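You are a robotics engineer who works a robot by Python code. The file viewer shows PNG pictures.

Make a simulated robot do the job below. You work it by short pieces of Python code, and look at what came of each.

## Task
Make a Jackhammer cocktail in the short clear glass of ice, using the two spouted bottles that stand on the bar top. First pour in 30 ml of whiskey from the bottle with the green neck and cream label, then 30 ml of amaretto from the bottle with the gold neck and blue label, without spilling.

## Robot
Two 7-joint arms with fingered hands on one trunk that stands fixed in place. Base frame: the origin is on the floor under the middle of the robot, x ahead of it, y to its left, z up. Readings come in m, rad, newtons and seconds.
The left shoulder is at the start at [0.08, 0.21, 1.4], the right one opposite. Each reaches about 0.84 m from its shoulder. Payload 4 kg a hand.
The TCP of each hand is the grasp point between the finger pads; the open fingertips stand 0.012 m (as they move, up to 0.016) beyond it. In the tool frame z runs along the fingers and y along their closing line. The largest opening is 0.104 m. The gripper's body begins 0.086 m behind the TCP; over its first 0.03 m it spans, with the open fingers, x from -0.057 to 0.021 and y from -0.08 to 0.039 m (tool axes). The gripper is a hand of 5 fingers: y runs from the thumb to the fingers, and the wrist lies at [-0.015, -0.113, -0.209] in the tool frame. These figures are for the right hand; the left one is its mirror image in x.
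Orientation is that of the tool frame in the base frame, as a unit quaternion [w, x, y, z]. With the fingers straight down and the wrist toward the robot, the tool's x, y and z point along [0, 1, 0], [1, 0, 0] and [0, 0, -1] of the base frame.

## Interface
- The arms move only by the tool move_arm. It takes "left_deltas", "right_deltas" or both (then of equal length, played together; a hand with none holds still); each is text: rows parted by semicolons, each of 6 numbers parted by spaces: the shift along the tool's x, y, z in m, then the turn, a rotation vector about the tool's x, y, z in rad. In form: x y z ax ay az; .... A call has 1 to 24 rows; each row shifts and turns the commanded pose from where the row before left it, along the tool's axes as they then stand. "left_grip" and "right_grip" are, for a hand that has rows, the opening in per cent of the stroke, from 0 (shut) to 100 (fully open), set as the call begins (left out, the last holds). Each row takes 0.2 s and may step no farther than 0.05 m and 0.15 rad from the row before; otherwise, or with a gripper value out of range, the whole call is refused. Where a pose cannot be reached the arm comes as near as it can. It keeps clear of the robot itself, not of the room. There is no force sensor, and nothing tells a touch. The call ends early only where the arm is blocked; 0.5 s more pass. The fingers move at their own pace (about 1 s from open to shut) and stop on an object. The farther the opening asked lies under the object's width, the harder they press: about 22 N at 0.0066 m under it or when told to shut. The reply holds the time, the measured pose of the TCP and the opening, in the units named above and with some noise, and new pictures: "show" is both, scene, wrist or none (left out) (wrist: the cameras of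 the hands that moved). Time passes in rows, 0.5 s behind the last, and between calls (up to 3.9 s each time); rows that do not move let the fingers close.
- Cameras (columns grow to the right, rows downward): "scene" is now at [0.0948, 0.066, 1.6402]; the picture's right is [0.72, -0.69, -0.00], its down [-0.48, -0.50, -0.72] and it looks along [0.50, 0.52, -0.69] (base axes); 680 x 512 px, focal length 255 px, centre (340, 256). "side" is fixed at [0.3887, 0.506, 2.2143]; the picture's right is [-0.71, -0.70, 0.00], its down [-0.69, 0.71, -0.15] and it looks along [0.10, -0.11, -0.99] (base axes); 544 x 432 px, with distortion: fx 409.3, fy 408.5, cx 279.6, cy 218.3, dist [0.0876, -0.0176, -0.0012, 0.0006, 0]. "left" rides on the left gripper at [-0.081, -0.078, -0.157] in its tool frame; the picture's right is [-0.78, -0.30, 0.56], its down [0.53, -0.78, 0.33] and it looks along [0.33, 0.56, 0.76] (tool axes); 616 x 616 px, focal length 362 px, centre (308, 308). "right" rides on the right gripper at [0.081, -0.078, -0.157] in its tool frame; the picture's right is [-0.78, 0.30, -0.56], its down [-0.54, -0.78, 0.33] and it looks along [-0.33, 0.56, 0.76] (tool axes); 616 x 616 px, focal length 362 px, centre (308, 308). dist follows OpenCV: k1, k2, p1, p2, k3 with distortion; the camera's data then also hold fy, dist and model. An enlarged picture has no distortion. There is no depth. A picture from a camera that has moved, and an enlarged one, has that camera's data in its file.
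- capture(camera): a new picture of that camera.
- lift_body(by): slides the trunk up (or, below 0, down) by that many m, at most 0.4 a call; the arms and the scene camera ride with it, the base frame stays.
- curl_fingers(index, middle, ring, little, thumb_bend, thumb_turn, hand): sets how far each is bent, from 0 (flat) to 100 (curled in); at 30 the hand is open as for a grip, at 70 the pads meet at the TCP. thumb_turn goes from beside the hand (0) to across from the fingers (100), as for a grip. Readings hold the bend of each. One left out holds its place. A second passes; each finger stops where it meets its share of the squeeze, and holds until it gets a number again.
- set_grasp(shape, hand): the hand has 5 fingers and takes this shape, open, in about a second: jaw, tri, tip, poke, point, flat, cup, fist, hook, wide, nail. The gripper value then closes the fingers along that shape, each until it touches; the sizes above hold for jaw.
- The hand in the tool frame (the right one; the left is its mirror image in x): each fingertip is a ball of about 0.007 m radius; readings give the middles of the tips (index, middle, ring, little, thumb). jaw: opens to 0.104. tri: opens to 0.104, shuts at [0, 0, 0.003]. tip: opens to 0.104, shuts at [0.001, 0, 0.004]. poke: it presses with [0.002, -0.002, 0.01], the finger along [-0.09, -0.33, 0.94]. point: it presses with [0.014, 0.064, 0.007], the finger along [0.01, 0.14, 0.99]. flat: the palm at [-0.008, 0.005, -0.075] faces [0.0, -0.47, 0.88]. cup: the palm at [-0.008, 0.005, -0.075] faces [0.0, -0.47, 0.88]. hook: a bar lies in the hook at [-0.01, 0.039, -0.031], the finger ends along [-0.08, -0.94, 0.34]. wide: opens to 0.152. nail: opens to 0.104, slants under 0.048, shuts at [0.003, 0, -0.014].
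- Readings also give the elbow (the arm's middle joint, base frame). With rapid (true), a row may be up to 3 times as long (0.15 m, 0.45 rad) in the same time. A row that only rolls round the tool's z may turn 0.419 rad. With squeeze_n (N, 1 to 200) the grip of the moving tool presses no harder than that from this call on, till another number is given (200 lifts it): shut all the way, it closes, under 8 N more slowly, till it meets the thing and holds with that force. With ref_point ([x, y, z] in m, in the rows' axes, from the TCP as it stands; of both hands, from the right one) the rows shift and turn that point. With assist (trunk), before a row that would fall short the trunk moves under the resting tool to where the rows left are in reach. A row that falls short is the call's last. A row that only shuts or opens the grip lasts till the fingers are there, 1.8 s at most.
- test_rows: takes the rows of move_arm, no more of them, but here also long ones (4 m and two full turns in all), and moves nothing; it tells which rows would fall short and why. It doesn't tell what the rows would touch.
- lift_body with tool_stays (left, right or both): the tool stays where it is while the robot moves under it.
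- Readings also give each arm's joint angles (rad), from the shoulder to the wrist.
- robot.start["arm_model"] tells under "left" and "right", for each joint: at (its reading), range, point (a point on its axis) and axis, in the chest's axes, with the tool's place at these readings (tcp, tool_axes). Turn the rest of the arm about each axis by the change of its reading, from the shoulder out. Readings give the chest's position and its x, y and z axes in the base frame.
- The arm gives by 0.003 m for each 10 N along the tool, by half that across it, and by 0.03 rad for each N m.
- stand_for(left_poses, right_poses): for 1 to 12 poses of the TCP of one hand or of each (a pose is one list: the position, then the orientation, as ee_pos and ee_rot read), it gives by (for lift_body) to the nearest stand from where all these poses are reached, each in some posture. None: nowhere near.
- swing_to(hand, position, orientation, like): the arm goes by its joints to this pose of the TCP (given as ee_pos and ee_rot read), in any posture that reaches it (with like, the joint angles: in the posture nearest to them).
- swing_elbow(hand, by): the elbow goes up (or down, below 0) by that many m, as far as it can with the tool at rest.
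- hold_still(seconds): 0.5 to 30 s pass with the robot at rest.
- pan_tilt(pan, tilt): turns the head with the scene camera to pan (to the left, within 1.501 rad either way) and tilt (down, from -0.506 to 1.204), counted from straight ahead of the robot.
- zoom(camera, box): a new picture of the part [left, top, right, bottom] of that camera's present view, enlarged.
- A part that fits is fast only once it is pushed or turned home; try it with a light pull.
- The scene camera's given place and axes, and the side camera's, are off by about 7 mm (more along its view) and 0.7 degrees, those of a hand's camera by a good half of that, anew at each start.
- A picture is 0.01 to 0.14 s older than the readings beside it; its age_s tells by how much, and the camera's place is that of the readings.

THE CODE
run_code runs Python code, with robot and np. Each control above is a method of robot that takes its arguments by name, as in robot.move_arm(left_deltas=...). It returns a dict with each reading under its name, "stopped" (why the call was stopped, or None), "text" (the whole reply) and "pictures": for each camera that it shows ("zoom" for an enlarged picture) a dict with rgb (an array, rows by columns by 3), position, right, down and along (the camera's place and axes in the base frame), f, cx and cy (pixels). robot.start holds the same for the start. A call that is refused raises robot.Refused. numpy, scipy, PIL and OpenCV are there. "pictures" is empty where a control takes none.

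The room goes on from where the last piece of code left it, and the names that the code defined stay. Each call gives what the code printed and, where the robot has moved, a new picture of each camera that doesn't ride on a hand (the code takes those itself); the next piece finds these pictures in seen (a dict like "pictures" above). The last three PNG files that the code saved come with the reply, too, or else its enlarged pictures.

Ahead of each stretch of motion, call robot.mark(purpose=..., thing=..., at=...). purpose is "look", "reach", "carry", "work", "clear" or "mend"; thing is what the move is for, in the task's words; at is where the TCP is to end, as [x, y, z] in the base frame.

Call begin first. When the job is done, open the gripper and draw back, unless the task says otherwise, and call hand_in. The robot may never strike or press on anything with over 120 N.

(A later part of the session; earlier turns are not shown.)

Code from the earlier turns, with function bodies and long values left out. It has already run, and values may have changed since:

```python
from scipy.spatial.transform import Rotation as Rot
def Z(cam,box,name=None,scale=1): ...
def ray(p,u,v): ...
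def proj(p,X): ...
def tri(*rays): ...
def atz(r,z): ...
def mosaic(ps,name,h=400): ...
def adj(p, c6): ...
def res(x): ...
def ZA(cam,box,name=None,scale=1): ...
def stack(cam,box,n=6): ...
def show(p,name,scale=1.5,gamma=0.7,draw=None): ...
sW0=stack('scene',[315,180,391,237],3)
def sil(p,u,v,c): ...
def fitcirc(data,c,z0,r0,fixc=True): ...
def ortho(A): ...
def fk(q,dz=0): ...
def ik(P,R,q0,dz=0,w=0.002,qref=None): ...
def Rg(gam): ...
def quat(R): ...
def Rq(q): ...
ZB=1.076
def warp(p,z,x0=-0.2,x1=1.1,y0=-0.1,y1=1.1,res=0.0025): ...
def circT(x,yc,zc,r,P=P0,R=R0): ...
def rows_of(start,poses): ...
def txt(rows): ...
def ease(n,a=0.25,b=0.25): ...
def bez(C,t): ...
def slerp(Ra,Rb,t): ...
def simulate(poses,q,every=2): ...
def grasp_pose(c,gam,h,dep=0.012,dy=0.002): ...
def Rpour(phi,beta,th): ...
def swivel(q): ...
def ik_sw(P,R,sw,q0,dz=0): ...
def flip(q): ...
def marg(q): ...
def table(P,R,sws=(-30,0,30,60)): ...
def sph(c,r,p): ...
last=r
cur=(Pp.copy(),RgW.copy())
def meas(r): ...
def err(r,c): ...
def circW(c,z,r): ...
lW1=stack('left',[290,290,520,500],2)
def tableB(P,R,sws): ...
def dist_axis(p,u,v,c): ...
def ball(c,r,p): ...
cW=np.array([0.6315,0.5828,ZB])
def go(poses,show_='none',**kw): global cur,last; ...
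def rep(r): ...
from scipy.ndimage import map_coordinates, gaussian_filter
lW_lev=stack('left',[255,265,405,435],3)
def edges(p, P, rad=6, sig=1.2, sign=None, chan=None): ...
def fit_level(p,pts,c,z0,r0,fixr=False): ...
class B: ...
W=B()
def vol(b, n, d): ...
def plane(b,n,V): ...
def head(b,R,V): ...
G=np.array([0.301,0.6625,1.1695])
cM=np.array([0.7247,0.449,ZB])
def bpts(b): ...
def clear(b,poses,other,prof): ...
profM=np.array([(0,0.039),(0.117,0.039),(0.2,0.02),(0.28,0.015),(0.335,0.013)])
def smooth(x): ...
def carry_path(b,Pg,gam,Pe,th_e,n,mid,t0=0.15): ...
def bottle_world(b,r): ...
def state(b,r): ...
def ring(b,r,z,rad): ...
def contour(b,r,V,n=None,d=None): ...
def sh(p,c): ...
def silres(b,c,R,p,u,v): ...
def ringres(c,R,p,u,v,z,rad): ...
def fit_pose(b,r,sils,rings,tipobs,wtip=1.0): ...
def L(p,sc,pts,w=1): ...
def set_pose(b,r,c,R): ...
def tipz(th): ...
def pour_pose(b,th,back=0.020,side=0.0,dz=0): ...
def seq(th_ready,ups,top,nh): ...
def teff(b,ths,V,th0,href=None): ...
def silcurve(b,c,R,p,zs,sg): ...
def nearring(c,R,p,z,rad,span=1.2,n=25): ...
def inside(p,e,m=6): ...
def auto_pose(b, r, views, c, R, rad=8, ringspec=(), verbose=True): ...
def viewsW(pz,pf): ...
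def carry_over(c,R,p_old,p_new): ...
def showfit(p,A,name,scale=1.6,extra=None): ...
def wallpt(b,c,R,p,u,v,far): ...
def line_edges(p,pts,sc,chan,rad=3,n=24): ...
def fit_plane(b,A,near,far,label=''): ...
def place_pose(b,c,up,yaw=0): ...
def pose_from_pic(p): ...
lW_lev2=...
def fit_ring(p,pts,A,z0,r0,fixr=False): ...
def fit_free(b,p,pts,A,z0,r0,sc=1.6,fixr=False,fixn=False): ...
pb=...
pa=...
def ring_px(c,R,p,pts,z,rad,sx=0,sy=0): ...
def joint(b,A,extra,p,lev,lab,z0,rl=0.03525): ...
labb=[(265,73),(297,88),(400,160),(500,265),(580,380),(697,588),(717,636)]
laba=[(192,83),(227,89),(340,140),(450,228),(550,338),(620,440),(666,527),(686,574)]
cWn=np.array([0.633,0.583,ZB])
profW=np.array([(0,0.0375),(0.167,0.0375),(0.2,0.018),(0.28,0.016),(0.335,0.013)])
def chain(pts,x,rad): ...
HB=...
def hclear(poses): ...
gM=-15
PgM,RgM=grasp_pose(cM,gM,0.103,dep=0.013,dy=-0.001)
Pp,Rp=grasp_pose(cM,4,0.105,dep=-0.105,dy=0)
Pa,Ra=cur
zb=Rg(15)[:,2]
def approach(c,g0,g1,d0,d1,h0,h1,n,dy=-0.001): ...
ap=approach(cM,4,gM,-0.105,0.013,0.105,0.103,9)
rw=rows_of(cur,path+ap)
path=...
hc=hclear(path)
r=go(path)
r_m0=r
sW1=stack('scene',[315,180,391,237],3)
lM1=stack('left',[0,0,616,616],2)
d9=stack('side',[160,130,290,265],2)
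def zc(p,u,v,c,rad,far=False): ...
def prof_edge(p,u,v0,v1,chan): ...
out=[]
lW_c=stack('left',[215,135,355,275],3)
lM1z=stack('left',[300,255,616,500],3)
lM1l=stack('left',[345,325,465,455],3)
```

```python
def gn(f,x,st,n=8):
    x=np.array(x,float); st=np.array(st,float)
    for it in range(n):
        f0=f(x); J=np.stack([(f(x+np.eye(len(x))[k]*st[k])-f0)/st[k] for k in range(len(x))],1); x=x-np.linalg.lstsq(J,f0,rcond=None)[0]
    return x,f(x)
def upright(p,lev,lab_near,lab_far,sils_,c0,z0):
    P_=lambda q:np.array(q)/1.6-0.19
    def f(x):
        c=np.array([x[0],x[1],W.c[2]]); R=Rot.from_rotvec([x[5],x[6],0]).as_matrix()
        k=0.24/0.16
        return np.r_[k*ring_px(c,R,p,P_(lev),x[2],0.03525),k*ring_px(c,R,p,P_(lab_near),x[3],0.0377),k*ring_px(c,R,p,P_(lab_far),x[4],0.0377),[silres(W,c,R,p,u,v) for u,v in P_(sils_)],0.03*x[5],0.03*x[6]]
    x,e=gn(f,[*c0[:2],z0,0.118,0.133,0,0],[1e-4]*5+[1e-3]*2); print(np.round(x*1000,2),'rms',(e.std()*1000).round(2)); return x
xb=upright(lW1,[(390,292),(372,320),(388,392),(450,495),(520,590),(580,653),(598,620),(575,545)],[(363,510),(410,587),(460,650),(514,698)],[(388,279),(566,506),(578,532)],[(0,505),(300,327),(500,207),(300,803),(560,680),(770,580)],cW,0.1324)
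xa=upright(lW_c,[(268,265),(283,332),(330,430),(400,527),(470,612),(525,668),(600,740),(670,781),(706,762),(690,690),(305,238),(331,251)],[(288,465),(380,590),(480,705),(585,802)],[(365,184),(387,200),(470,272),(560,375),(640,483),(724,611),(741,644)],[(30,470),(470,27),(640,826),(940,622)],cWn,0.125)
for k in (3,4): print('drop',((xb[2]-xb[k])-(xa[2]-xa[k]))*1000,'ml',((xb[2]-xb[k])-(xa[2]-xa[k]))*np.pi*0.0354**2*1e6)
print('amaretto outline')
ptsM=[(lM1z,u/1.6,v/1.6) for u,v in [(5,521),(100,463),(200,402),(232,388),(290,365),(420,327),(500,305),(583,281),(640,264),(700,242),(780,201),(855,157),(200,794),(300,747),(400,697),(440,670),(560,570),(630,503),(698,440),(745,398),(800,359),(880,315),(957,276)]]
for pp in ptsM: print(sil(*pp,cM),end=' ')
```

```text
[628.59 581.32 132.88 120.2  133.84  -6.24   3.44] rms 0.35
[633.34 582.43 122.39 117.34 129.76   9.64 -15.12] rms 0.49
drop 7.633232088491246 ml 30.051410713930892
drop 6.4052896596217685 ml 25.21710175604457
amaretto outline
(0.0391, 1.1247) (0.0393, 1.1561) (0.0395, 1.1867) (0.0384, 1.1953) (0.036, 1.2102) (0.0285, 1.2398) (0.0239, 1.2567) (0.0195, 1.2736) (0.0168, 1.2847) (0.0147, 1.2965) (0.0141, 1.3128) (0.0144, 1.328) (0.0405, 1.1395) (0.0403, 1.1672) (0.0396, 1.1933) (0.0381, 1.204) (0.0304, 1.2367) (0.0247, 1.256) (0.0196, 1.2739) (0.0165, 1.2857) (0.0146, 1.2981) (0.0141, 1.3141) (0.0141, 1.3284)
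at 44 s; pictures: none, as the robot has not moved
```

```python
P_=lambda q:np.array(q)/1.6-0.19
sets=[
 dict(p=lW1,k=1.5,lev=[(390,292),(372,320),(388,392),(450,495),(520,590),(580,653),(598,620),(575,545)],nb=[(363,510),(410,587),(460,650),(514,698)],fl=[(388,279),(566,506),(578,532)],s=[(0,505),(300,327),(500,207),(300,803),(560,680),(770,580)],c=[0.6286,0.5813],a=0),
 dict(p=lW_lev,k=1,lev=pb,nb=[(77,525),(130,640),(200,755),(280,850),(380,935),(455,977)],fl=labb,s=[(20,198),(620,935),(980,745)],c=[0.6304,0.5821],a=0),
 dict(p=lW_c,k=1.5,lev=[(268,265),(283,332),(330,430),(400,527),(470,612),(525,668),(600,740),(670,781),(706,762),(690,690),(305,238),(331,251)],nb=[(288,465),(380,590),(480,705),(585,802)],fl=[(365,184),(387,200),(470,272),(560,375),(640,483),(724,611),(741,644)],s=[(30,470),(470,27),(640,826),(940,622)],c=[0.633,0.582],a=1),
 dict(p=lW_lev2,k=1,lev=pa,nb=[(345,918),(390,938),(438,952)],fl=laba,s=[(735,803),(850,728),(980,652),(520,938),(100,118)],c=[0.631,0.580],a=1)]
def fj(x,detail=False):
    out=[]
    for i,S_ in enumerate(sets):
        y=x[5+5*i:10+5*i]; p=S_['p']; R=Rot.from_rotvec([y[3],y[4],0]).as_matrix(); c=np.array([y[0],y[1],W.c[2]+0.125+y[2]])-R[:,2]*0.125
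        k=S_['k']
        parts=[k*ring_px(c,R,p,P_(S_['lev']),x[S_['a']],x[4]),k*ring_px(c,R,p,P_(S_['nb']),x[2],0.0377),k*ring_px(c,R,p,P_(S_['fl']),x[3],0.0377),0.5*np.array([silres(W,c,R,p,u,v) for u,v in P_(S_['s'])]),0.015*y[3:5],[0.05*y[2]]]
        if detail: print([np.round(np.array(q)*1000,1) for q in parts[:4]])
        out+=parts
    return np.concatenate(out)
x0=np.r_[0.1324,0.125,0.119,0.133,0.03525,np.concatenate([[*S_['c'],0,0,0] for S_ in sets])]
x,e=gn(fj,x0,[1e-4]*5+([1e-4]*3+[1e-3]*2)*4,n=6); print(np.round(x*1000,2),e.std()*1000); fj(x,True)
print('drop',(x[0]-x[1])*1000,'ml',(x[0]-x[1])*np.pi*x[4]**2*1e6)
```

```text
[131.69 124.39 118.95 132.28  35.44 628.33 581.65   1.45 -11.42   1.62 630.42 582.2   -0.41   6.51   4.05 630.86 580.46  -1.95  -0.07  -6.41 629.67 579.88
   0.91   0.05   3.85] 0.24894078084927831
[array([ 0.3, -0.1, -0.9,  0.4,  0.9, -0.3,  0.2,  0.1]), array([ 0. ,  0.1,  0.1, -0.4]), array([ 0. , -0.3, -0.2]), array([ 0.3, -0.1, -0.2, -0.3, -0.1,  0. ])]
[array([ 0.1, -0.3,  0.1,  0.2,  0.3,  0. , -0.2,  0.1, -0. , -0. ,  0. ,  0.2, -0.4,  0.2]), array([ 0.2, -0. , -0.2, -0.2,  0. , -0.1]), array([-0. ,  0.2,  0.1,  0.1,  0.3, -0.2, -0.3]), array([ 0.5, -0.3, -0.4])]
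[array([ 0. , -0.2, -0.5, -0.2, -0.1,  0.1, -0.1, -0.2, -0.3, -0.3, -0.4, -0.3]), array([ 0.1,  0.4,  0.3, -0.2]), array([-0.1,  0. , -0.1,  0.2,  0.4,  0.1,  0.1]), array([-0.9,  0.3, -0.7,  0.4])]
[array([ 0. ,  0.1, -0.1, -0.1,  0. ,  0.1, -0.1,  0.1,  0. ,  0.2,  0.3,  0. , -0. , -0.1,  0.4]), array([-0. , -0.1, -0.4]), array([ 0.1,  0. , -0.1, -0. , -0.1, -0.1, -0. , -0. ]), array([-0. , -0.1,  0. , -0. , -0.1])]
drop 7.30340122121996 ml 28.82588889423252
at 44 s; pictures: none, as the robot has not moved
```

```python
cM=np.array([0.7243,0.4485,ZB])
profM=np.array([(0,0.0395),(0.117,0.0395),(0.134,0.036),(0.197,0.0197),(0.222,0.0146),(0.28,0.0146),(0.335,0.013)])
ap=approach(cM,4,gM,-0.1045,0.0125,0.105,0.103,9)
PgM,RgM=ap[-1]
print(hclear(ap).T)
r=go(ap); rep(r); r_m1=r
d10=stack('side',[170,130,280,230],1); show(d10,'z0.png',scale=1.7)
lM2=stack('left',[0,0,616,616],2); show(lM2,'z1.png',scale=1.6)
```

```text
[[0.0299 0.0297 0.0293 0.029  0.0286 0.0284 0.0282 0.028  0.028 ]
 [0.0358 0.0315 0.026  0.0212 0.0254 0.033  0.036  0.0388 0.0399]
 [0.0646 0.0532 0.0375 0.0235 0.0133 0.009  0.0056 0.0032 0.0024]]
t 46.4 stopped None pos [0.7357, 0.4471, 1.1801] err [-0.0009  0.0009  0.0011] [-0.0038  0.0034 -0.0034] w 0.0994 
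 q [ 0.86   1.347 -2.143  0.976 -0.641 -0.77  -2.199] sw 114 el [0.2592, 0.4461, 1.3369] chest [0.0054, 0.0015, 1.3937] bend [30.0, 30.0, 30.0, 33.0, 33.0, 97.0]
at 46 s; pictures: scene, side, z0.png, z1.png
```

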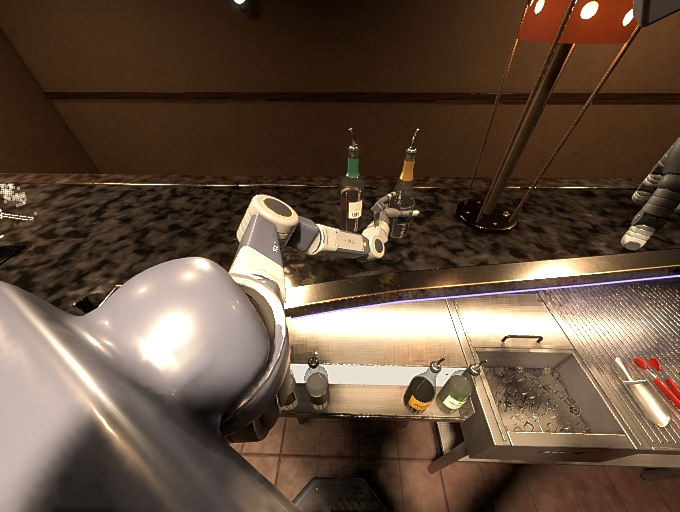

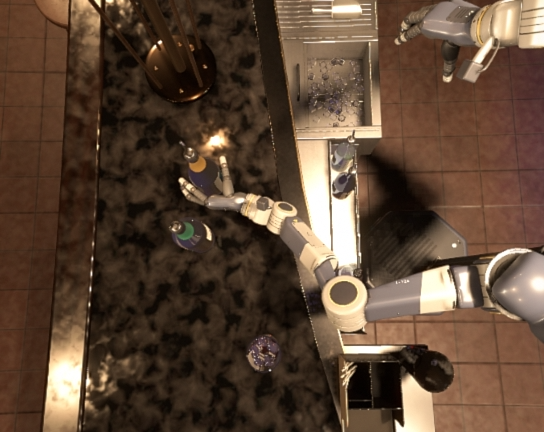

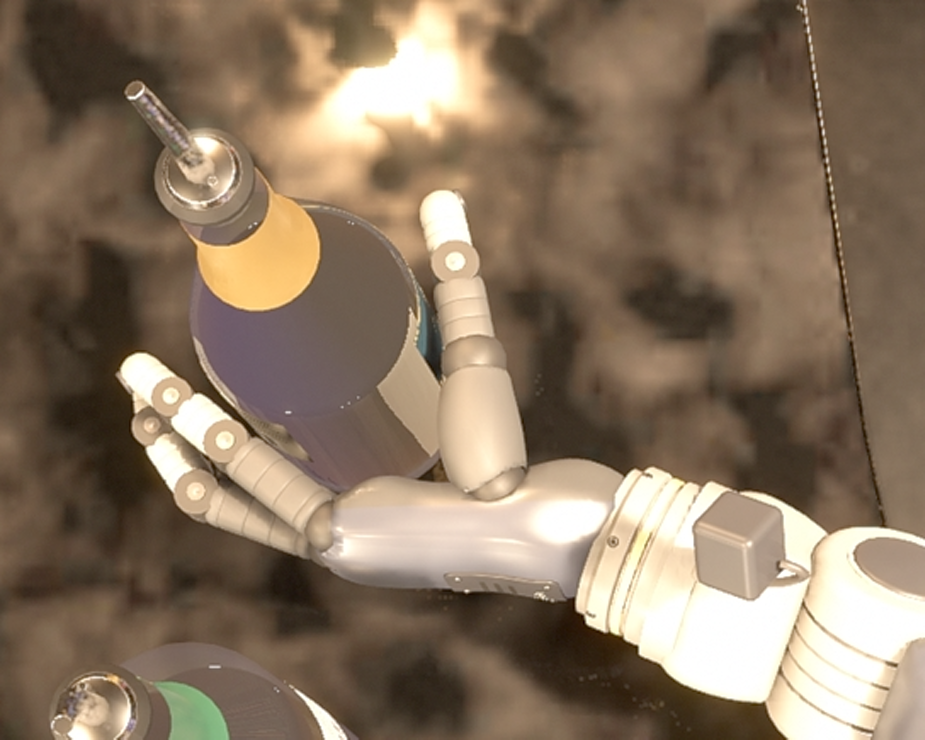

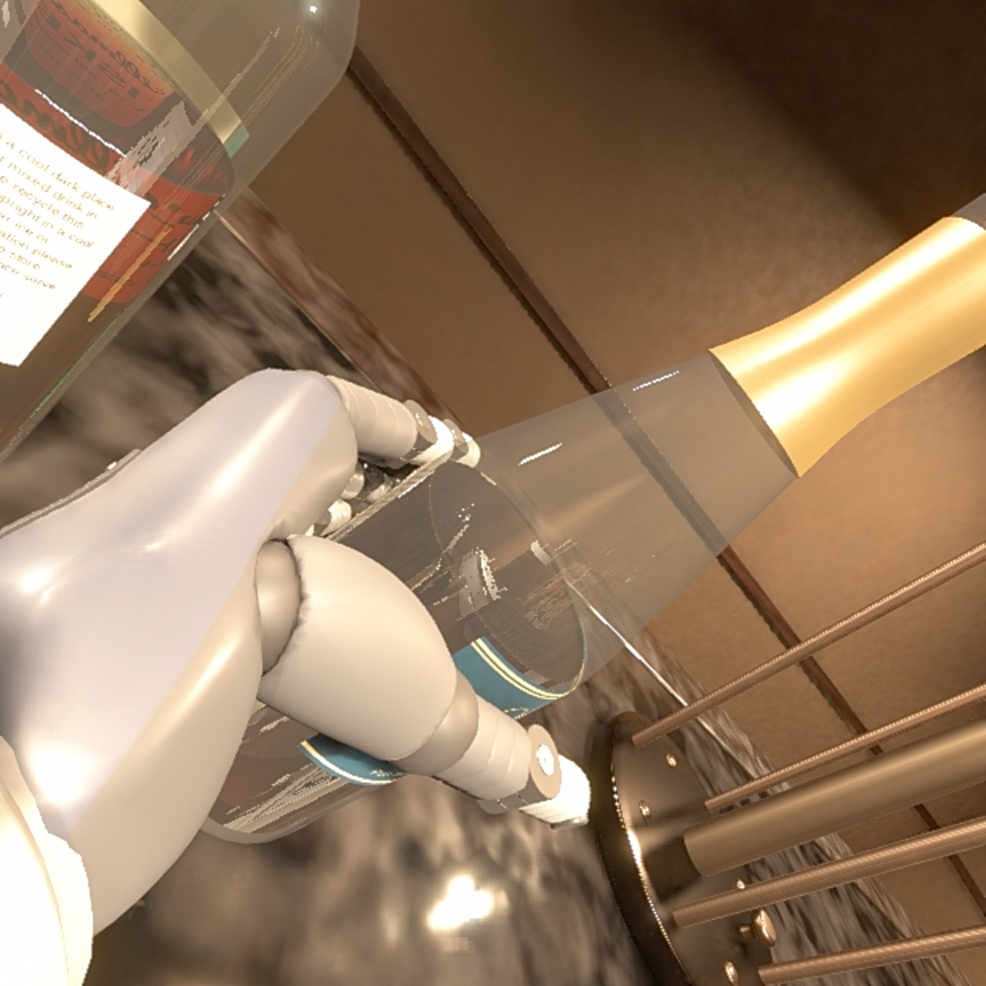

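```python
r=go([cur],left_grip=0); rep(r); print(r['left_fingertips']); r_m2=r
d10=stack('side',[170,130,280,230],1); show(d10,'z0.png',scale=1.7)
lM3=stack('left',[0,0,616,616],3)
lM3z=stack('left',[250,195,520,465],3); show(lM3z,'z1.png',scale=1.6)
lM3l=stack('left',[240,275,410,455],3); show(lM3l,'z2.png',scale=1.6)
```

```text
t 47.7 stopped None pos [0.7365, 0.4481, 1.1791] err [-0.0001  0.0019  0.0001] [ 0.0004  0.0028 -0.002 ] w 0.0699 
 q [ 0.86   1.347 -2.145  0.974 -0.642 -0.771 -2.201] sw 114 el [0.2592, 0.4461, 1.3369] chest [0.0031, 0.0022, 1.3933] bend [44.0, 43.0, 43.0, 42.0, 43.0, 99.0]
[[-0.0053, 0.0413, 0.0038], [0.0113, 0.0419, 0.0038], [0.0285, 0.0422, -0.0002], [0.0426, 0.0445, -0.0126], [0.0001, -0.0457, 0.0025]]
at 48 s; pictures: scene, side, z0.png, z1.png, z2.png
```

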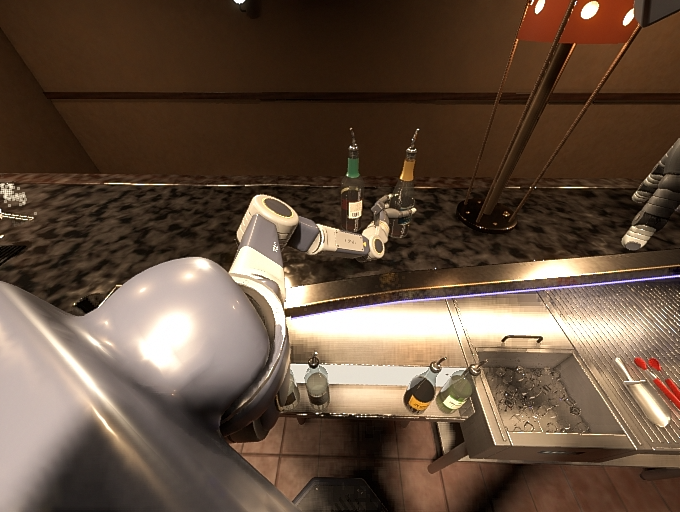

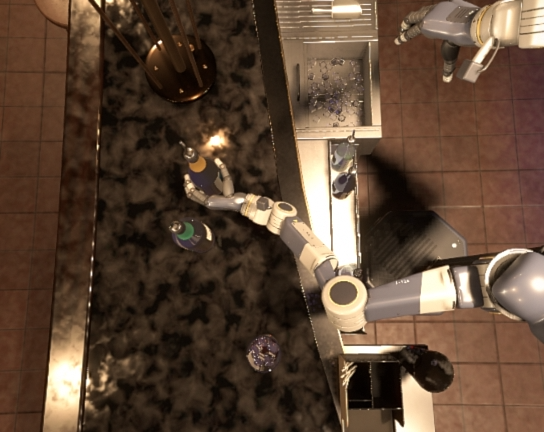

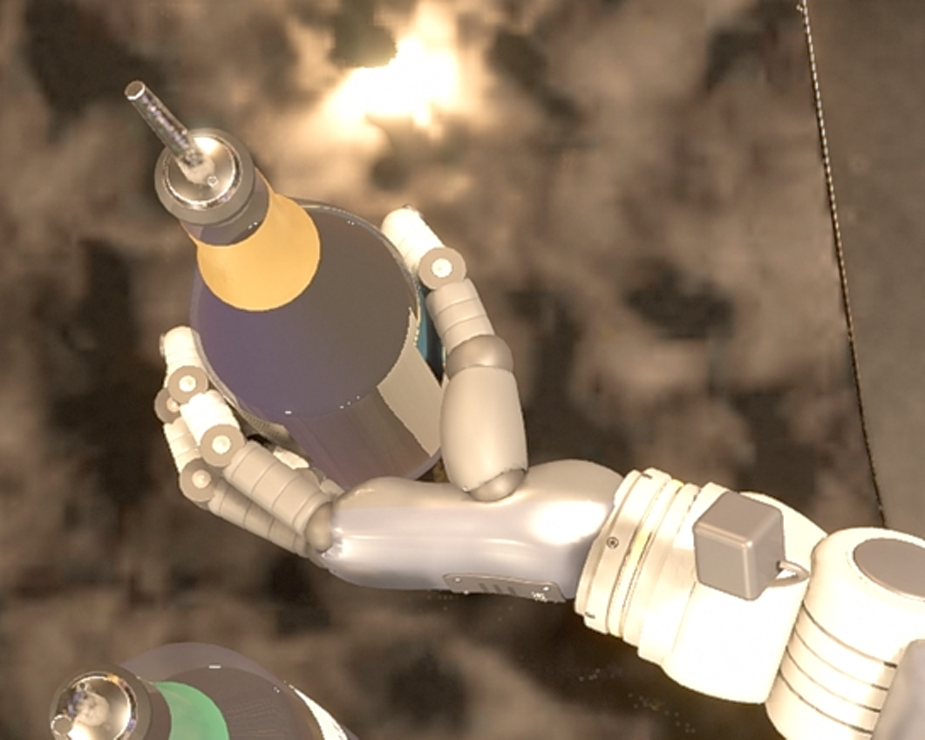

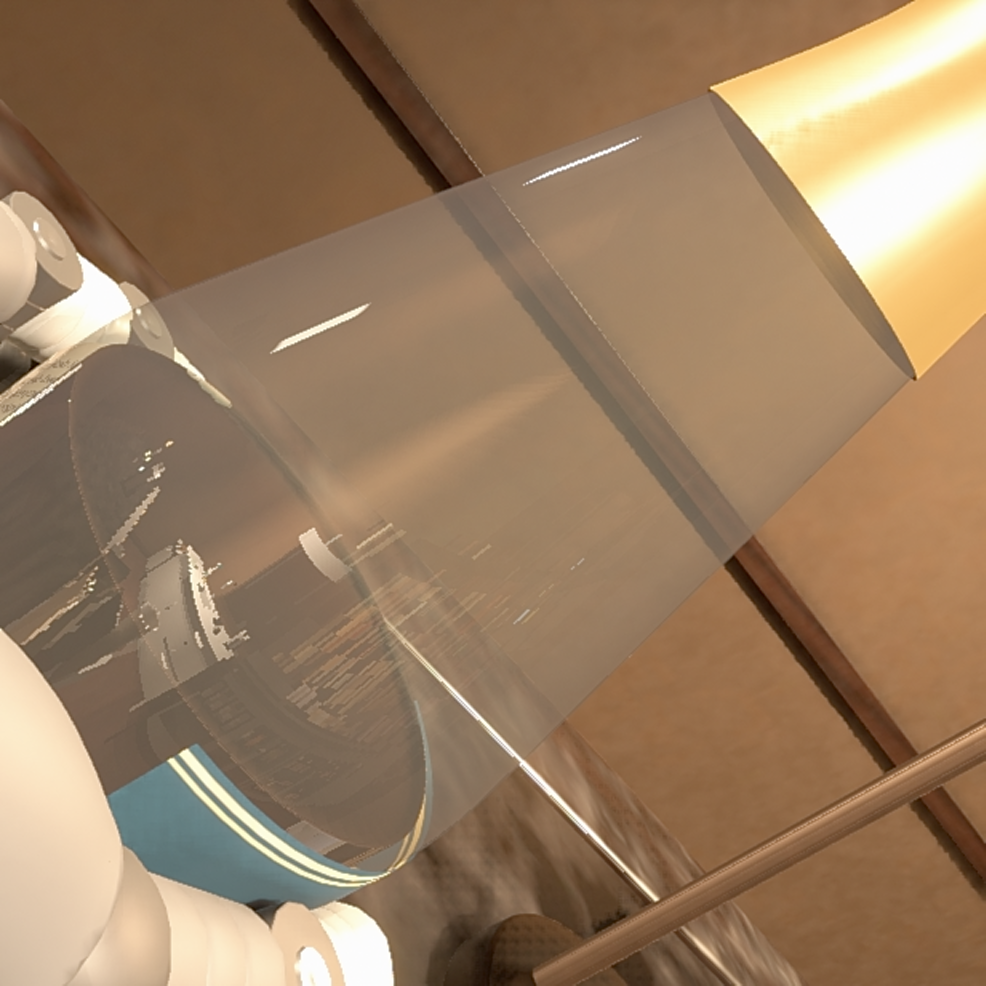

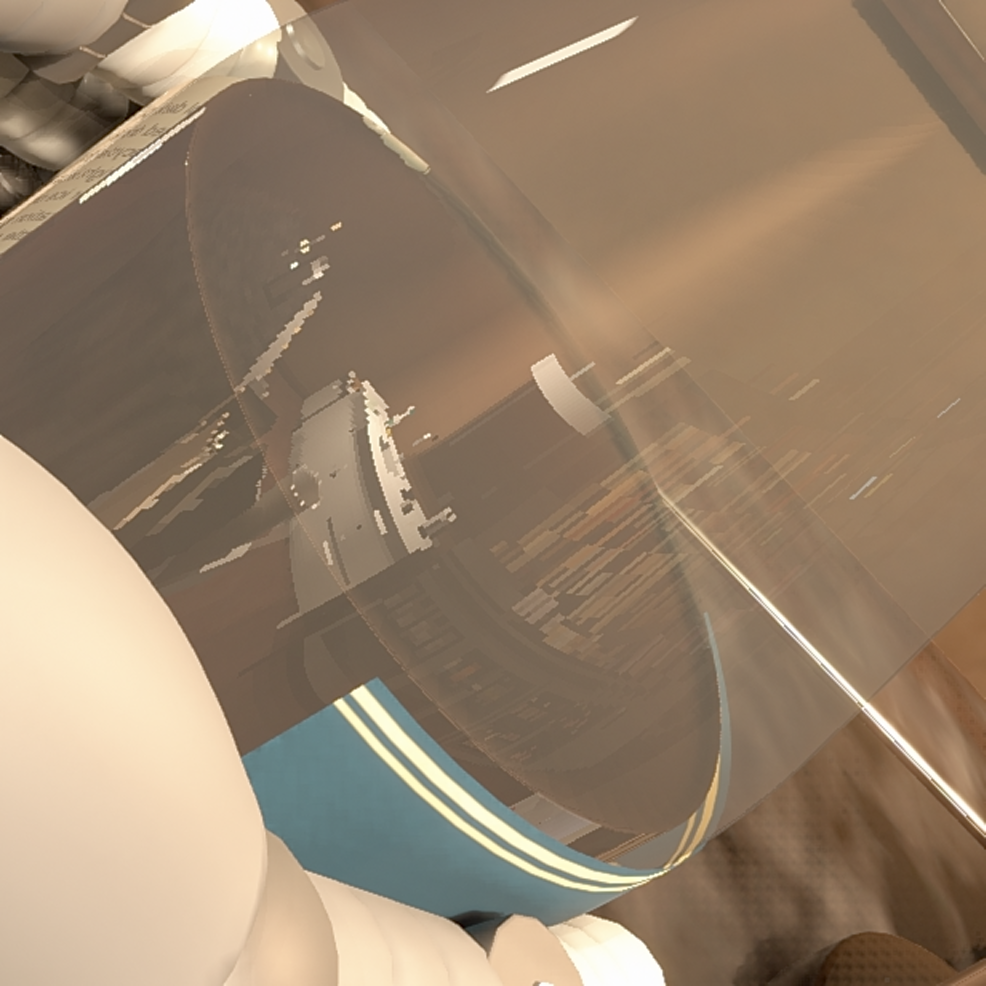

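```python
M=B()
# axis in the pre-grasp view from the cylinder's outline with r=0.0395
cyl=[ptsM[i] for i in (0,1,2,12,13)]
x,e=gn(lambda x:np.r_[[dist_axis(p,u,v,x)-0.0396 for p,u,v in cyl],0.02*(x-cM[:2])],cM[:2],[1e-4]*2); print(x,e*1000)
cM1=np.array([*x,ZB])
def support(p,u,v,c):
    # a ray's trace in the bottle's (z, r) half plane
    o,d=ray(p,u,v); t0=((c[:2]-o[:2])@d[:2])/(d[:2]@d[:2]); t=t0+np.linspace(-0.03,0.03,601); Q=o+t[:,None]*d
    return Q[:,2]-c[2],np.linalg.norm(Q[:,:2]-c[:2],axis=1)
knots=np.array([0,0.004,0.108,0.118,0.126,0.136,0.16,0.18,0.1975,0.209,0.221,0.237,0.252,0.28])
r0=np.array([0.035,0.0395,0.0395,0.0391,0.038,0.0358,0.0296,0.0244,0.0196,0.0166,0.0147,0.0141,0.0142,0.0142])
s1_=[(p,u,v) for p,u,v in ptsM]+[(lM1l,u/1.6,v/1.6) for u,v in [(100,232),(300,124),(370,96),(500,62),(620,29),(560,951),(750,842),(800,805),(900,717),(980,642)]]
s2_=[(lM3z,u/1.6,v/1.6) for u,v in [(30,368),(100,327),(200,283),(300,246),(440,192),(600,133),(700,96),(800,56),(900,8),(420,852),(480,797),(560,726),(650,640),(750,539),(850,442),(910,383),(980,320)]]+[(lM3,u/1.6,v/1.6) for u,v in [(860,277),(940,223),(900,400),(980,350),(320,819),(350,803)]]
def fm(x):
    M.outer=np.c_[knots,np.r_[r0[:3],x[:10],x[9]]]; M.outer[1:3,1]=0.0395
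    R1=Rot.from_rotvec([x[12],x[13],0]).as_matrix(); R2=Rot.from_rotvec([x[16],x[17],0]).as_matrix()
    c1=np.array([x[10],x[11],ZB]); c2=np.array([x[14],x[15],ZB+x[18]])
    rg=[ringres(c1,R1,lM1z,u/1.6,v/1.6,x[19],np.interp(x[19],*M.outer.T)) for u,v in [(583,281),(620,324),(660,378),(698,440)]]+[ringres(c2,R2,lM3z,u/1.6,v/1.6,x[19],np.interp(x[19],*M.outer.T)) for u,v in [(711,89),(780,173),(830,243),(880,320),(916,379)]]
    return np.r_[[silres(M,c1,R1,*t) for t in s1_],[silres(M,c2,R2,*t) for t in s2_],rg,0.03*x[[12,13,16,17]],0.1*x[18],0.05*(x[:10]-r0[3:13]),0.05*(x[10:12]-cM[:2]),0.05*(x[14:16]-cM[:2])]
x,e=gn(fm,np.r_[r0[3:13],cM[:2],0,0,cM[:2],0,0,0,0.1975],[5e-5]*12+[1e-3]*2+[1e-4]*2+[1e-3]*2+[1e-4]*2,n=6); fm(x)
print(np.round(x*1000,2)); print(np.round(e*1000,1)); print(M.outer)
cg=np.array([x[14],x[15],ZB+x[18]]); RgM_=Rot.from_rotvec([x[16],x[17],0]).as_matrix(); zsl=x[19]
cg1=np.array([x[10],x[11],ZB]); RgM1=Rot.from_rotvec([x[12],x[13],0]).as_matrix()
pMb=[(262,78),(215,100),(189,160),(196,265),(232,385),(285,495),(345,593),(420,685),(500,760),(580,816),(650,835),(700,800),(721,730),(707,612),(662,495),(560,335),(430,172),(340,102)]
print(fit_free(M,lM3l,pMb,(cg,RgM_),0.123,0.036))
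labM=[(375,678),(440,752),(510,812),(570,852),(630,872)]
print(fit_ring(lM3l,labM,(cg,RgM_),0.119,0.0393,True))
```

```text
[0.7234 0.4479] [-0.1913  0.0051  0.1866  0.0787 -0.0783 -0.0175 -0.0119]
[ 39.16  38.14  35.78  29.66  24.13  19.46  16.54  14.69  14.02  14.27 723.42 447.49  -5.08   1.54 723.13 450.04   7.86  -9.95   0.24 197.75]
[ 0.1  0.2  0.3 -0.3  0.1  0.   0.   0.1  0.2 -0.1 -0.1  0.   0.1  0.  -0.2 -0.2  0.6  0.2  0.  -0.1 -0.1  0.  -0.1 -0.1 -0.1  0.2 -0.3 -0.5 -0.1 -0.2  0.1
  0.1 -0.2  0.3 -0.  -0.  -0.2 -0.1 -0.1 -0.2 -0.   0.1  0.6  0.1  0.3  0.2 -0.1 -0.2 -0.3 -0.1  0.1  0.2  0.2 -0.1 -0.1 -0.4  0.2 -0.  -0.1  0.  -0.2  0.
  0.1  0.1 -0.2 -0.2  0.   0.2 -0.3  0.   0.   0.  -0.   0.  -0.  -0.  -0.  -0.  -0.   0.  -0.  -0.1 -0.1  0.1]
[[0.     0.035 ]
 [0.004  0.0395]
 [0.108  0.0395]
 [0.118  0.0392]
 [0.126  0.0381]
 [0.136  0.0358]
 [0.16   0.0297]
 [0.18   0.0241]
 [0.1975 0.0195]
 [0.209  0.0165]
 [0.221  0.0147]
 [0.237  0.014 ]
 [0.252  0.0143]
 [0.28   0.0143]]
(array([120.5611,  36.6326,  -0.6492,  -1.12  ]), array([ 0.3,  3.2,  2.4,  1.6, -0.1, -0.5, -1.5, -0.4,  0.8, -1.2, -3.4,  0.2, -1.4, -3.2, -1.9,  4.7,  1.1, -0.2]))
(array([119.9791,  39.3   ]), array([ 1.1,  0.4,  0.7, -1.1, -2.4]))
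at 48 s; pictures: none, as the robot has not moved
```

```python
M.prof=np.array([(0.008,0.0373)]+[(z,r_-0.0023) for z,r_ in M.outer[2:]]); M.prof[1,1]=0.0373
M.c=cg.copy(); M.tip=np.array([0.0107,0.0001,1.4085-ZB]); M.h0=0.1206
M.V0=vol(M,np.array([0,0,1.]),M.h0); print('V0',M.V0,'cap',vol(M,np.array([0,0,1.]),1))
cM_home=np.array([0.7238,0.4485,ZB]); M.c=cM_home.copy()
set_pose(M,r_m2,cM_home,np.eye(3)); M.Rt0,M.Pt0=M.Rt.copy(),M.Pt.copy(); print(M.Pt,M.Pt+M.Rt@M.tip)
cWn=np.array([0.6315,0.5812,ZB])
M.phi,M.beta,M.off,M.az=134,82,0.0,120
def settled(b):
    s_=B(); s_.__dict__.update(b.__dict__); D=Rot.from_rotvec([0,-0.08,-0.035]).as_matrix(); piv=np.array([0.04,0,-0.013])
    s_.Rt=D@b.Rt; s_.Pt=piv+D@(b.Pt-piv)+[0.003,0,0]; return s_
Ms=settled(M)
for th in (80,84,86,88,90,95,100,105): print(th,[round(float(head(Ms,Rpour(M.phi,M.beta,th),M.V0-dv)*1000),1) for dv in (0,30)],end='; ')
ths=[66,72,80,88,95,100,104]
pp=[pour_pose(Ms,t) for t in ths]
print(); print(np.c_[ths,[p for p,_ in pp],clear(Ms,pp,cWn,profW),[np.degrees(np.arccos((R@Ms.Rt)[2,2])) for _,R in pp]])
Pe,Re=pour_pose(Ms,66,dz=0.012)
pathM=carry_path(M,PgM,gM,Pe,66,21,[PgM+[0,0,0.08],np.array([0.66,0.385,1.23]),np.array([0.53,0.42,1.235])],t0=0.22)
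rw=rows_of(cur,pathM); print(np.linalg.norm(rw[:,:3],axis=1).max(),np.linalg.norm(rw[:,3:],axis=1).max())
print(np.c_[[p for p,_ in pathM],clear(M,pathM,cWn,profW),clear(Ms,pathM,cWn,profW)])
print(robot.test_rows(left_deltas=txt(rows_of(cur,pathM+[pour_pose(Ms,t) for t in (80,92,104)])))['text'])
qn=np.array(last['left_joint angles']); tableB(Pe,Re,(70,90,110)); tableB(*pp[-2],(70,90,110))
```

```text
V0 491.2789686155167 cap 722.5427123083767
[ 0.1031 -0.0029 -0.0121] [-0.2294 -0.0001 -0.0027]
80 [-19.8, -22.2]; 84 [-4.5, -6.7]; 86 [3.0, 0.9]; 88 [10.7, 8.5]; 90 [18.6, 16.3]; 95 [39.5, 36.9]; 100 [60.9, 58.1]; 105 [82.3, 79.3]; 
[[ 66.       0.4744   0.5124   1.2018   0.047    0.0933   0.0911  67.3978]
 [ 72.       0.4799   0.5067   1.1922   0.0404   0.0943   0.0672  73.3723]
 [ 80.       0.4847   0.5018   1.183    0.0366   0.0951   0.0406  81.3406]
 [ 88.       0.4864   0.5      1.1944   0.0548   0.0952   0.027   89.3102]
 [ 95.       0.4854   0.501    1.218    0.0788   0.095    0.023   96.2838]
 [100.       0.4833   0.5033   1.2365   0.0962   0.0959   0.022  101.2645]
 [104.       0.4807   0.5059   1.2519   0.1111   0.1039   0.022  105.2486]]
0.02484820137378412 0.1390740822061999
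[[ 0.7366  0.4462  1.1812  0.002   0.0402  0.2383 -0.0036  0.0402  0.2383]
 [ 0.7363  0.446   1.1876  0.0083  0.0403  0.2383  0.0027  0.0403  0.2383]
 [ 0.7348  0.4449  1.1969  0.0177  0.0406  0.2385  0.0121  0.0406  0.2385]
 [ 0.7309  0.4424  1.2077  0.0284  0.0413  0.2389  0.0228  0.0413  0.2389]
 [ 0.7235  0.4383  1.2175  0.0383  0.0428  0.239   0.0327  0.0428  0.239 ]
 [ 0.7133  0.4337  1.2246  0.0454  0.0454  0.2384  0.0398  0.0454  0.2384]
 [ 0.7006  0.4292  1.2294  0.0491  0.0521  0.2421  0.0436  0.0521  0.2421]
 [ 0.6855  0.4252  1.2324  0.0497  0.049   0.2544  0.0446  0.049   0.2544]
 [ 0.6685  0.4223  1.234   0.0488  0.0489  0.2763  0.0444  0.0489  0.2763]
 [ 0.6497  0.4209  1.2344  0.0479  0.0567  0.2899  0.0441  0.0567  0.2899]
 [ 0.6297  0.4213  1.234   0.0475  0.061   0.2769  0.0443  0.061   0.2769]
 [ 0.6086  0.4239  1.233   0.0476  0.0708  0.2639  0.0452  0.0708  0.2639]
 [ 0.587   0.4288  1.2315  0.0486  0.079   0.2516  0.0467  0.079   0.2516]
 [ 0.5654  0.4363  1.2297  0.0504  0.0884  0.2329  0.0491  0.0884  0.2329]
 [ 0.5441  0.4465  1.2274  0.0529  0.095   0.2143  0.0521  0.0986  0.2143]
 [ 0.5236  0.4595  1.2248  0.0565  0.0983  0.1959  0.0558  0.1014  0.1863]
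 [ 0.5046  0.4751  1.2217  0.0569  0.1005  0.164   0.0569  0.1021  0.1561]
 [ 0.4903  0.4903  1.2186  0.0574  0.1     0.1381  0.0574  0.0997  0.1318]
 [ 0.4811  0.5022  1.2161  0.0582  0.0982  0.1204  0.0582  0.0966  0.1152]
 [ 0.476   0.5098  1.2144  0.0588  0.0965  0.1102  0.0588  0.0942  0.1053]
 [ 0.4744  0.5124  1.2138  0.059   0.0957  0.1069  0.059   0.0933  0.1021]]
every row is in reach
left fingertips at the last pose, as now bent (base frame): [[0.482, 0.502, 1.211], [0.493, 0.49, 1.214], [0.502, 0.476, 1.218], [0.502, 0.456, 1.221], [0.479, 0.521, 1.295]]
   sw 70 [ 1.3   1.18 -1.51  1.83  0.32 -1.72 -2.2 ] m 0.29 el [0.13 0.48 1.28] 
   sw 90 [ 1.29  1.45 -1.72  1.83  0.56 -1.6  -1.95] m 0.4 el [0.14 0.5  1.37] 
   sw 110 [ 1.22  1.72 -1.94  1.83  0.76 -1.43 -1.73] m 0.44 el [0.16 0.49 1.45] 
   sw 70 [ 1.52  1.24 -1.43  1.93  0.66 -1.33 -1.95] m 0.34 el [0.07 0.49 1.3 ] 
   sw 90 [ 1.54  1.53 -1.63  1.93  0.79 -1.14 -1.72] m 0.33 el [0.07 0.51 1.39] 
   sw 110 [ 1.49  1.81 -1.83  1.93  0.87 -0.92 -1.5 ] m 0.35 el [0.08 0.5  1.48]
at 48 s; pictures: scene, side
```

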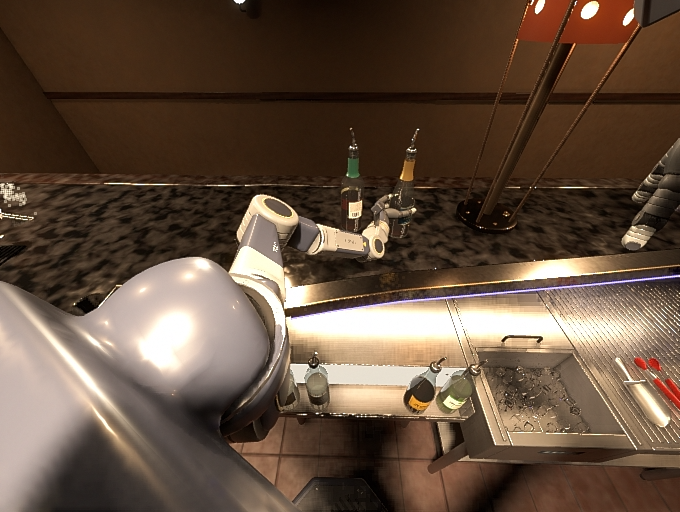

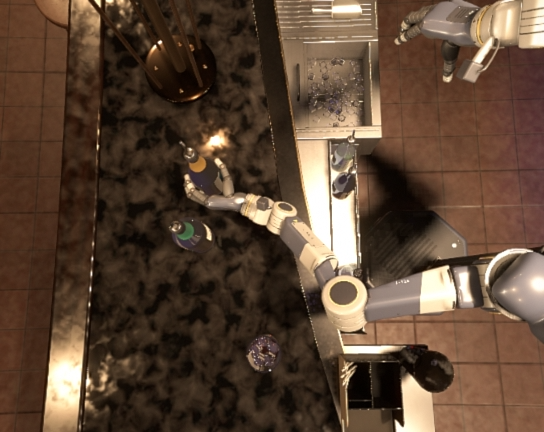

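```python
M.phi,M.beta,M.az=139,84,125; Ms=settled(M)
Pe,Re=pour_pose(Ms,65,dz=0.004)
pathM=carry_path(M,PgM,gM,Pe,65,21,[PgM+[0,0,0.08],np.array([0.66,0.385,1.23]),np.array([0.535,0.425,1.23])],t0=0.22)
cl=np.minimum(clear(M,pathM,cWn,profW),clear(Ms,pathM,cWn,profW)); print(cl[3:].min(0),clear(Ms,[pour_pose(Ms,t) for t in (72,80,88,100)],cWn,profW).min(0))
assert cl[:,1].min()>0.035
tr=robot.test_rows(left_deltas=txt(rows_of(cur,pathM+[pour_pose(Ms,t) for t in (80,92,104)])))['text']; print(tr); assert 'every row' in tr
robot.mark(purpose='carry',thing='amaretto bottle to the short glass of ice',at=[float(v) for v in Pe])
r=go(pathM); rep(r); print(r['left_fingertips']); r_m3=r
```

```text
[0.0228 0.0413 0.0974] [0.0358 0.0675 0.022 ]
every row is in reach
left fingertips at the last pose, as now bent (base frame): [[0.496, 0.52, 1.211], [0.508, 0.509, 1.214], [0.518, 0.495, 1.219], [0.52, 0.476, 1.221], [0.49, 0.536, 1.296]]
t 53.2 stopped None pos [0.4851, 0.5292, 1.2083] err [-0.0007  0.0005  0.001 ] [ 0.0006  0.0033 -0.    ] w 0.0594 
 q [ 1.234  1.063 -1.391  1.745  0.157 -1.77  -2.29 ] sw 61 el [0.1462, 0.4599, 1.2479] chest [0.0045, 0.0025, 1.3937] bend [46.0, 46.0, 45.0, 44.0, 49.0, 99.0]
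[[-0.0063, 0.0388, 0.0053], [0.0107, 0.0377, 0.0043], [0.0277, 0.04, -0.0005], [0.0415, 0.0435, -0.0133], [-0.0011, -0.0386, 0.0033]]
at 53 s; pictures: scene, side
```

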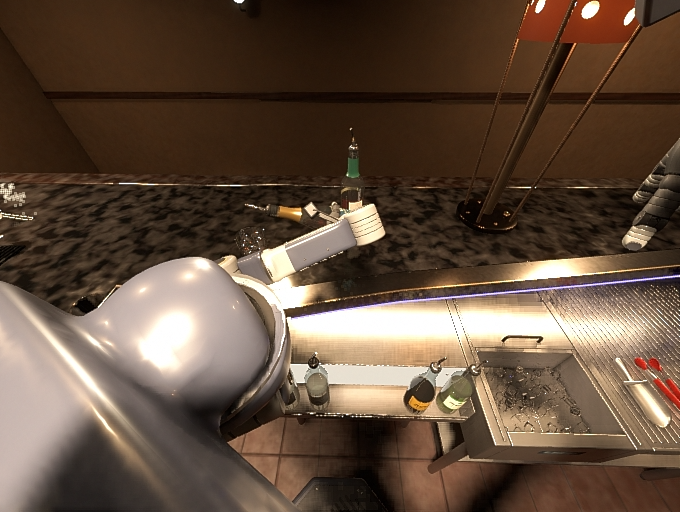

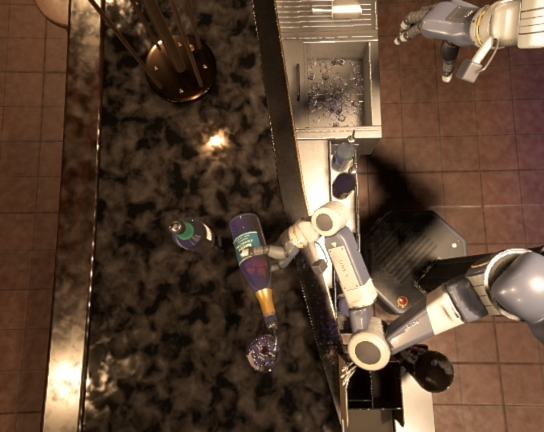

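```python
dM3=stack('side',[200,215,330,390],2); sM3=stack('scene',[215,165,375,285],1)
lM_r0=stack('left',[0,0,616,616],3); lM_r0z=stack('left',[240,195,520,475],3)
Ms=settled(M); c_,R_=bottle_world(Ms,r_m3)
zs=np.linspace(0.02,0.25,60)
show(lM_r0,'z0.png',scale=1.6,draw=[(silcurve(M,c_,R_,lM_r0,zs,1),(255,0,0)),(silcurve(M,c_,R_,lM_r0,zs,-1),(0,0,255))])
show(lM_r0z,'z1.png',scale=1.6)
show(sh(dM3,'d'),'z2.png',scale=2.2,draw=[(np.array([c_+R_@M.tip]),(255,0,0))])
```

```text
at 53 s; pictures: z0.png, z1.png, z2.png
```

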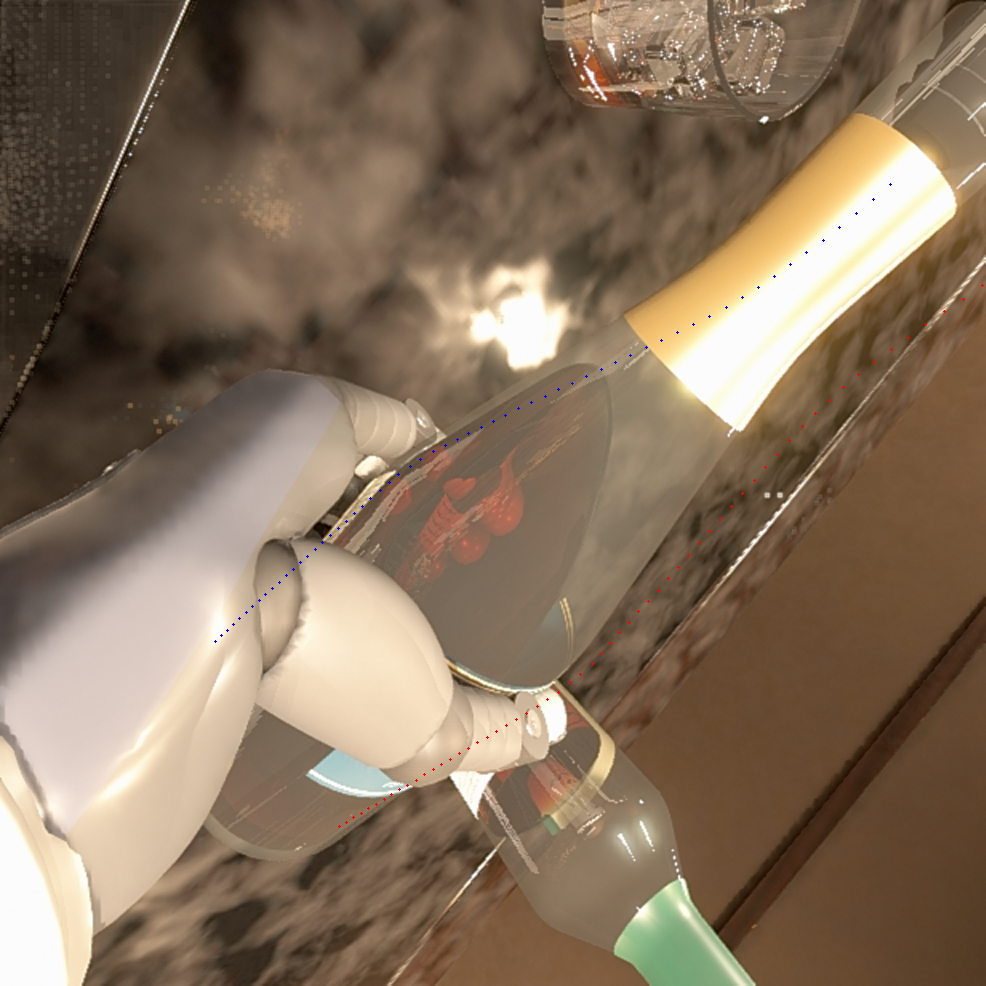

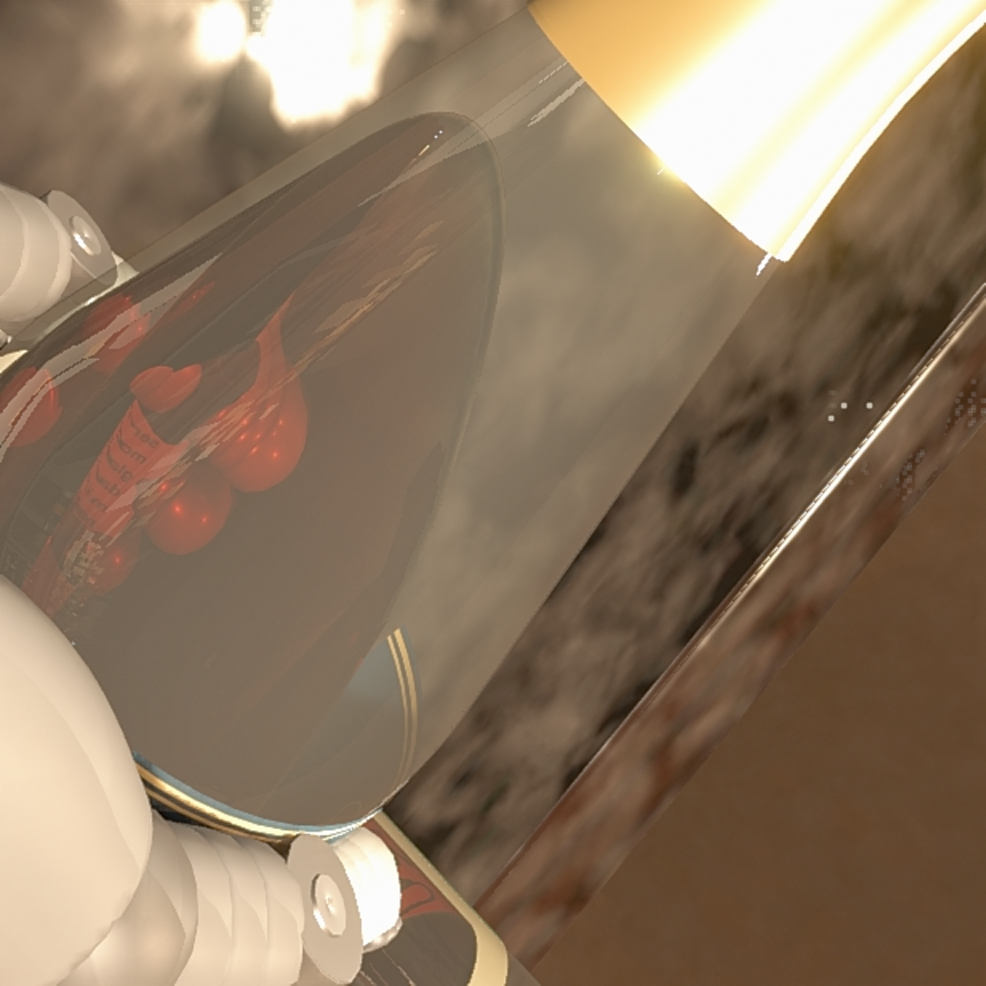

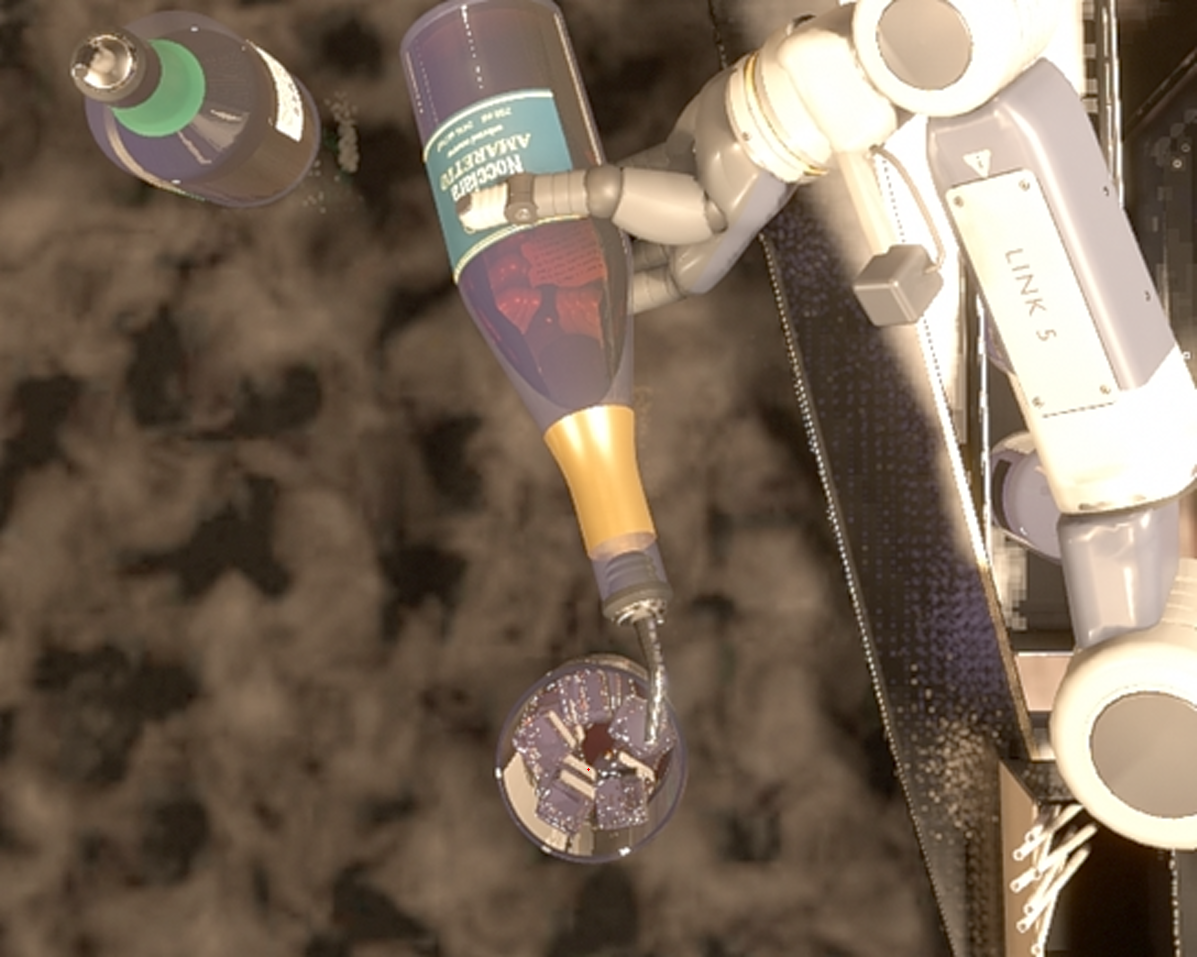

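```python
M.rings=[(zsl,0.0194),(0.2523,0.0143)]
dM3s=sh(dM3,'d'); sM3s=sh(sM3,'s')
silsH=L(lM_r0z,1.6,[(345,122),(440,68),(525,14),(440,750),(540,612),(620,500),(700,385),(810,222),(870,145),(920,88)])+L(lM_r0,1.6,[(700,262),(780,185),(850,120),(800,347),(900,262),(950,220),(330,842),(400,797)])
silsF=L(dM3s,2.2,[(403,70),(425,160),(452,270),(500,355),(545,428),(575,500),(587,555),(567,20),(598,150),(634,320),(634,405),(642,480),(655,535)],0.4)
rings=[(lM_r0z,u/1.6,v/1.6,*M.rings[0],1) for u,v in [(575,72),(640,140),(700,198),(750,243)]]+[(lM_r0,u/1.6,v/1.6,*M.rings[1],1) for u,v in [(905,137),(940,173)]]
(c_,R_),so=fit_pose(Ms,r_m3,silsH+silsF,rings,[(dM3s,652/2.2,742/2.2)],0.5); print(so.x,np.round(so.fun*1000,1))
print('tip',c_+R_@M.tip-G,'tilt',np.degrees(np.arccos(R_[2,2])),'az',np.degrees(np.arctan2(R_[1,2],R_[0,2])))
set_pose(M,r_m3,c_,R_); print('in hand',M.Pt,Rot.from_matrix(M.Rt@M.Rt0.T).as_rotvec())
show(sM3s,'z0.png',scale=1.7,draw=[(np.array([c_+R_@M.tip]),(255,0,0))])
show(lM_r0z,'z1.png',scale=1.6,draw=[(contour(M,r_m3,M.V0),(0,255,0)),(contour(M,r_m3,M.V0-30),(0,255,255))])
lG0=stack('left',[325,0,545,110],3); show(lG0,'z2.png',scale=1.6)
```

```text
[-0.0022 -0.0052 -0.0042  0.0437 -0.0594  0.0953] [ 0.3 -0.3 -0.3  0.7  0.4  0.3  0.3 -0.3 -0.3 -0.3  0.   0.5 -0.7 -1.3 -0.1 -0.1 -0.8  0.5 -0.1  0.1  0.3 -0.9 -1.  -0.   0.6  0.5 -1.2 -0.3 -0.4 -0.  -0.3
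 -0.2 -0.2 -0.2 -0.1 -0.4 -0.3 -1.1 -1.9 -0.1 -0.3]
tip [-0.0045 -0.0373  0.1209] tilt 67.95133645597903 az 151.44818188323308
in hand [ 0.1065 -0.0062  0.0047] [ 0.0255 -0.194  -0.0644]
at 53 s; pictures: z0.png, z1.png, z2.png
```

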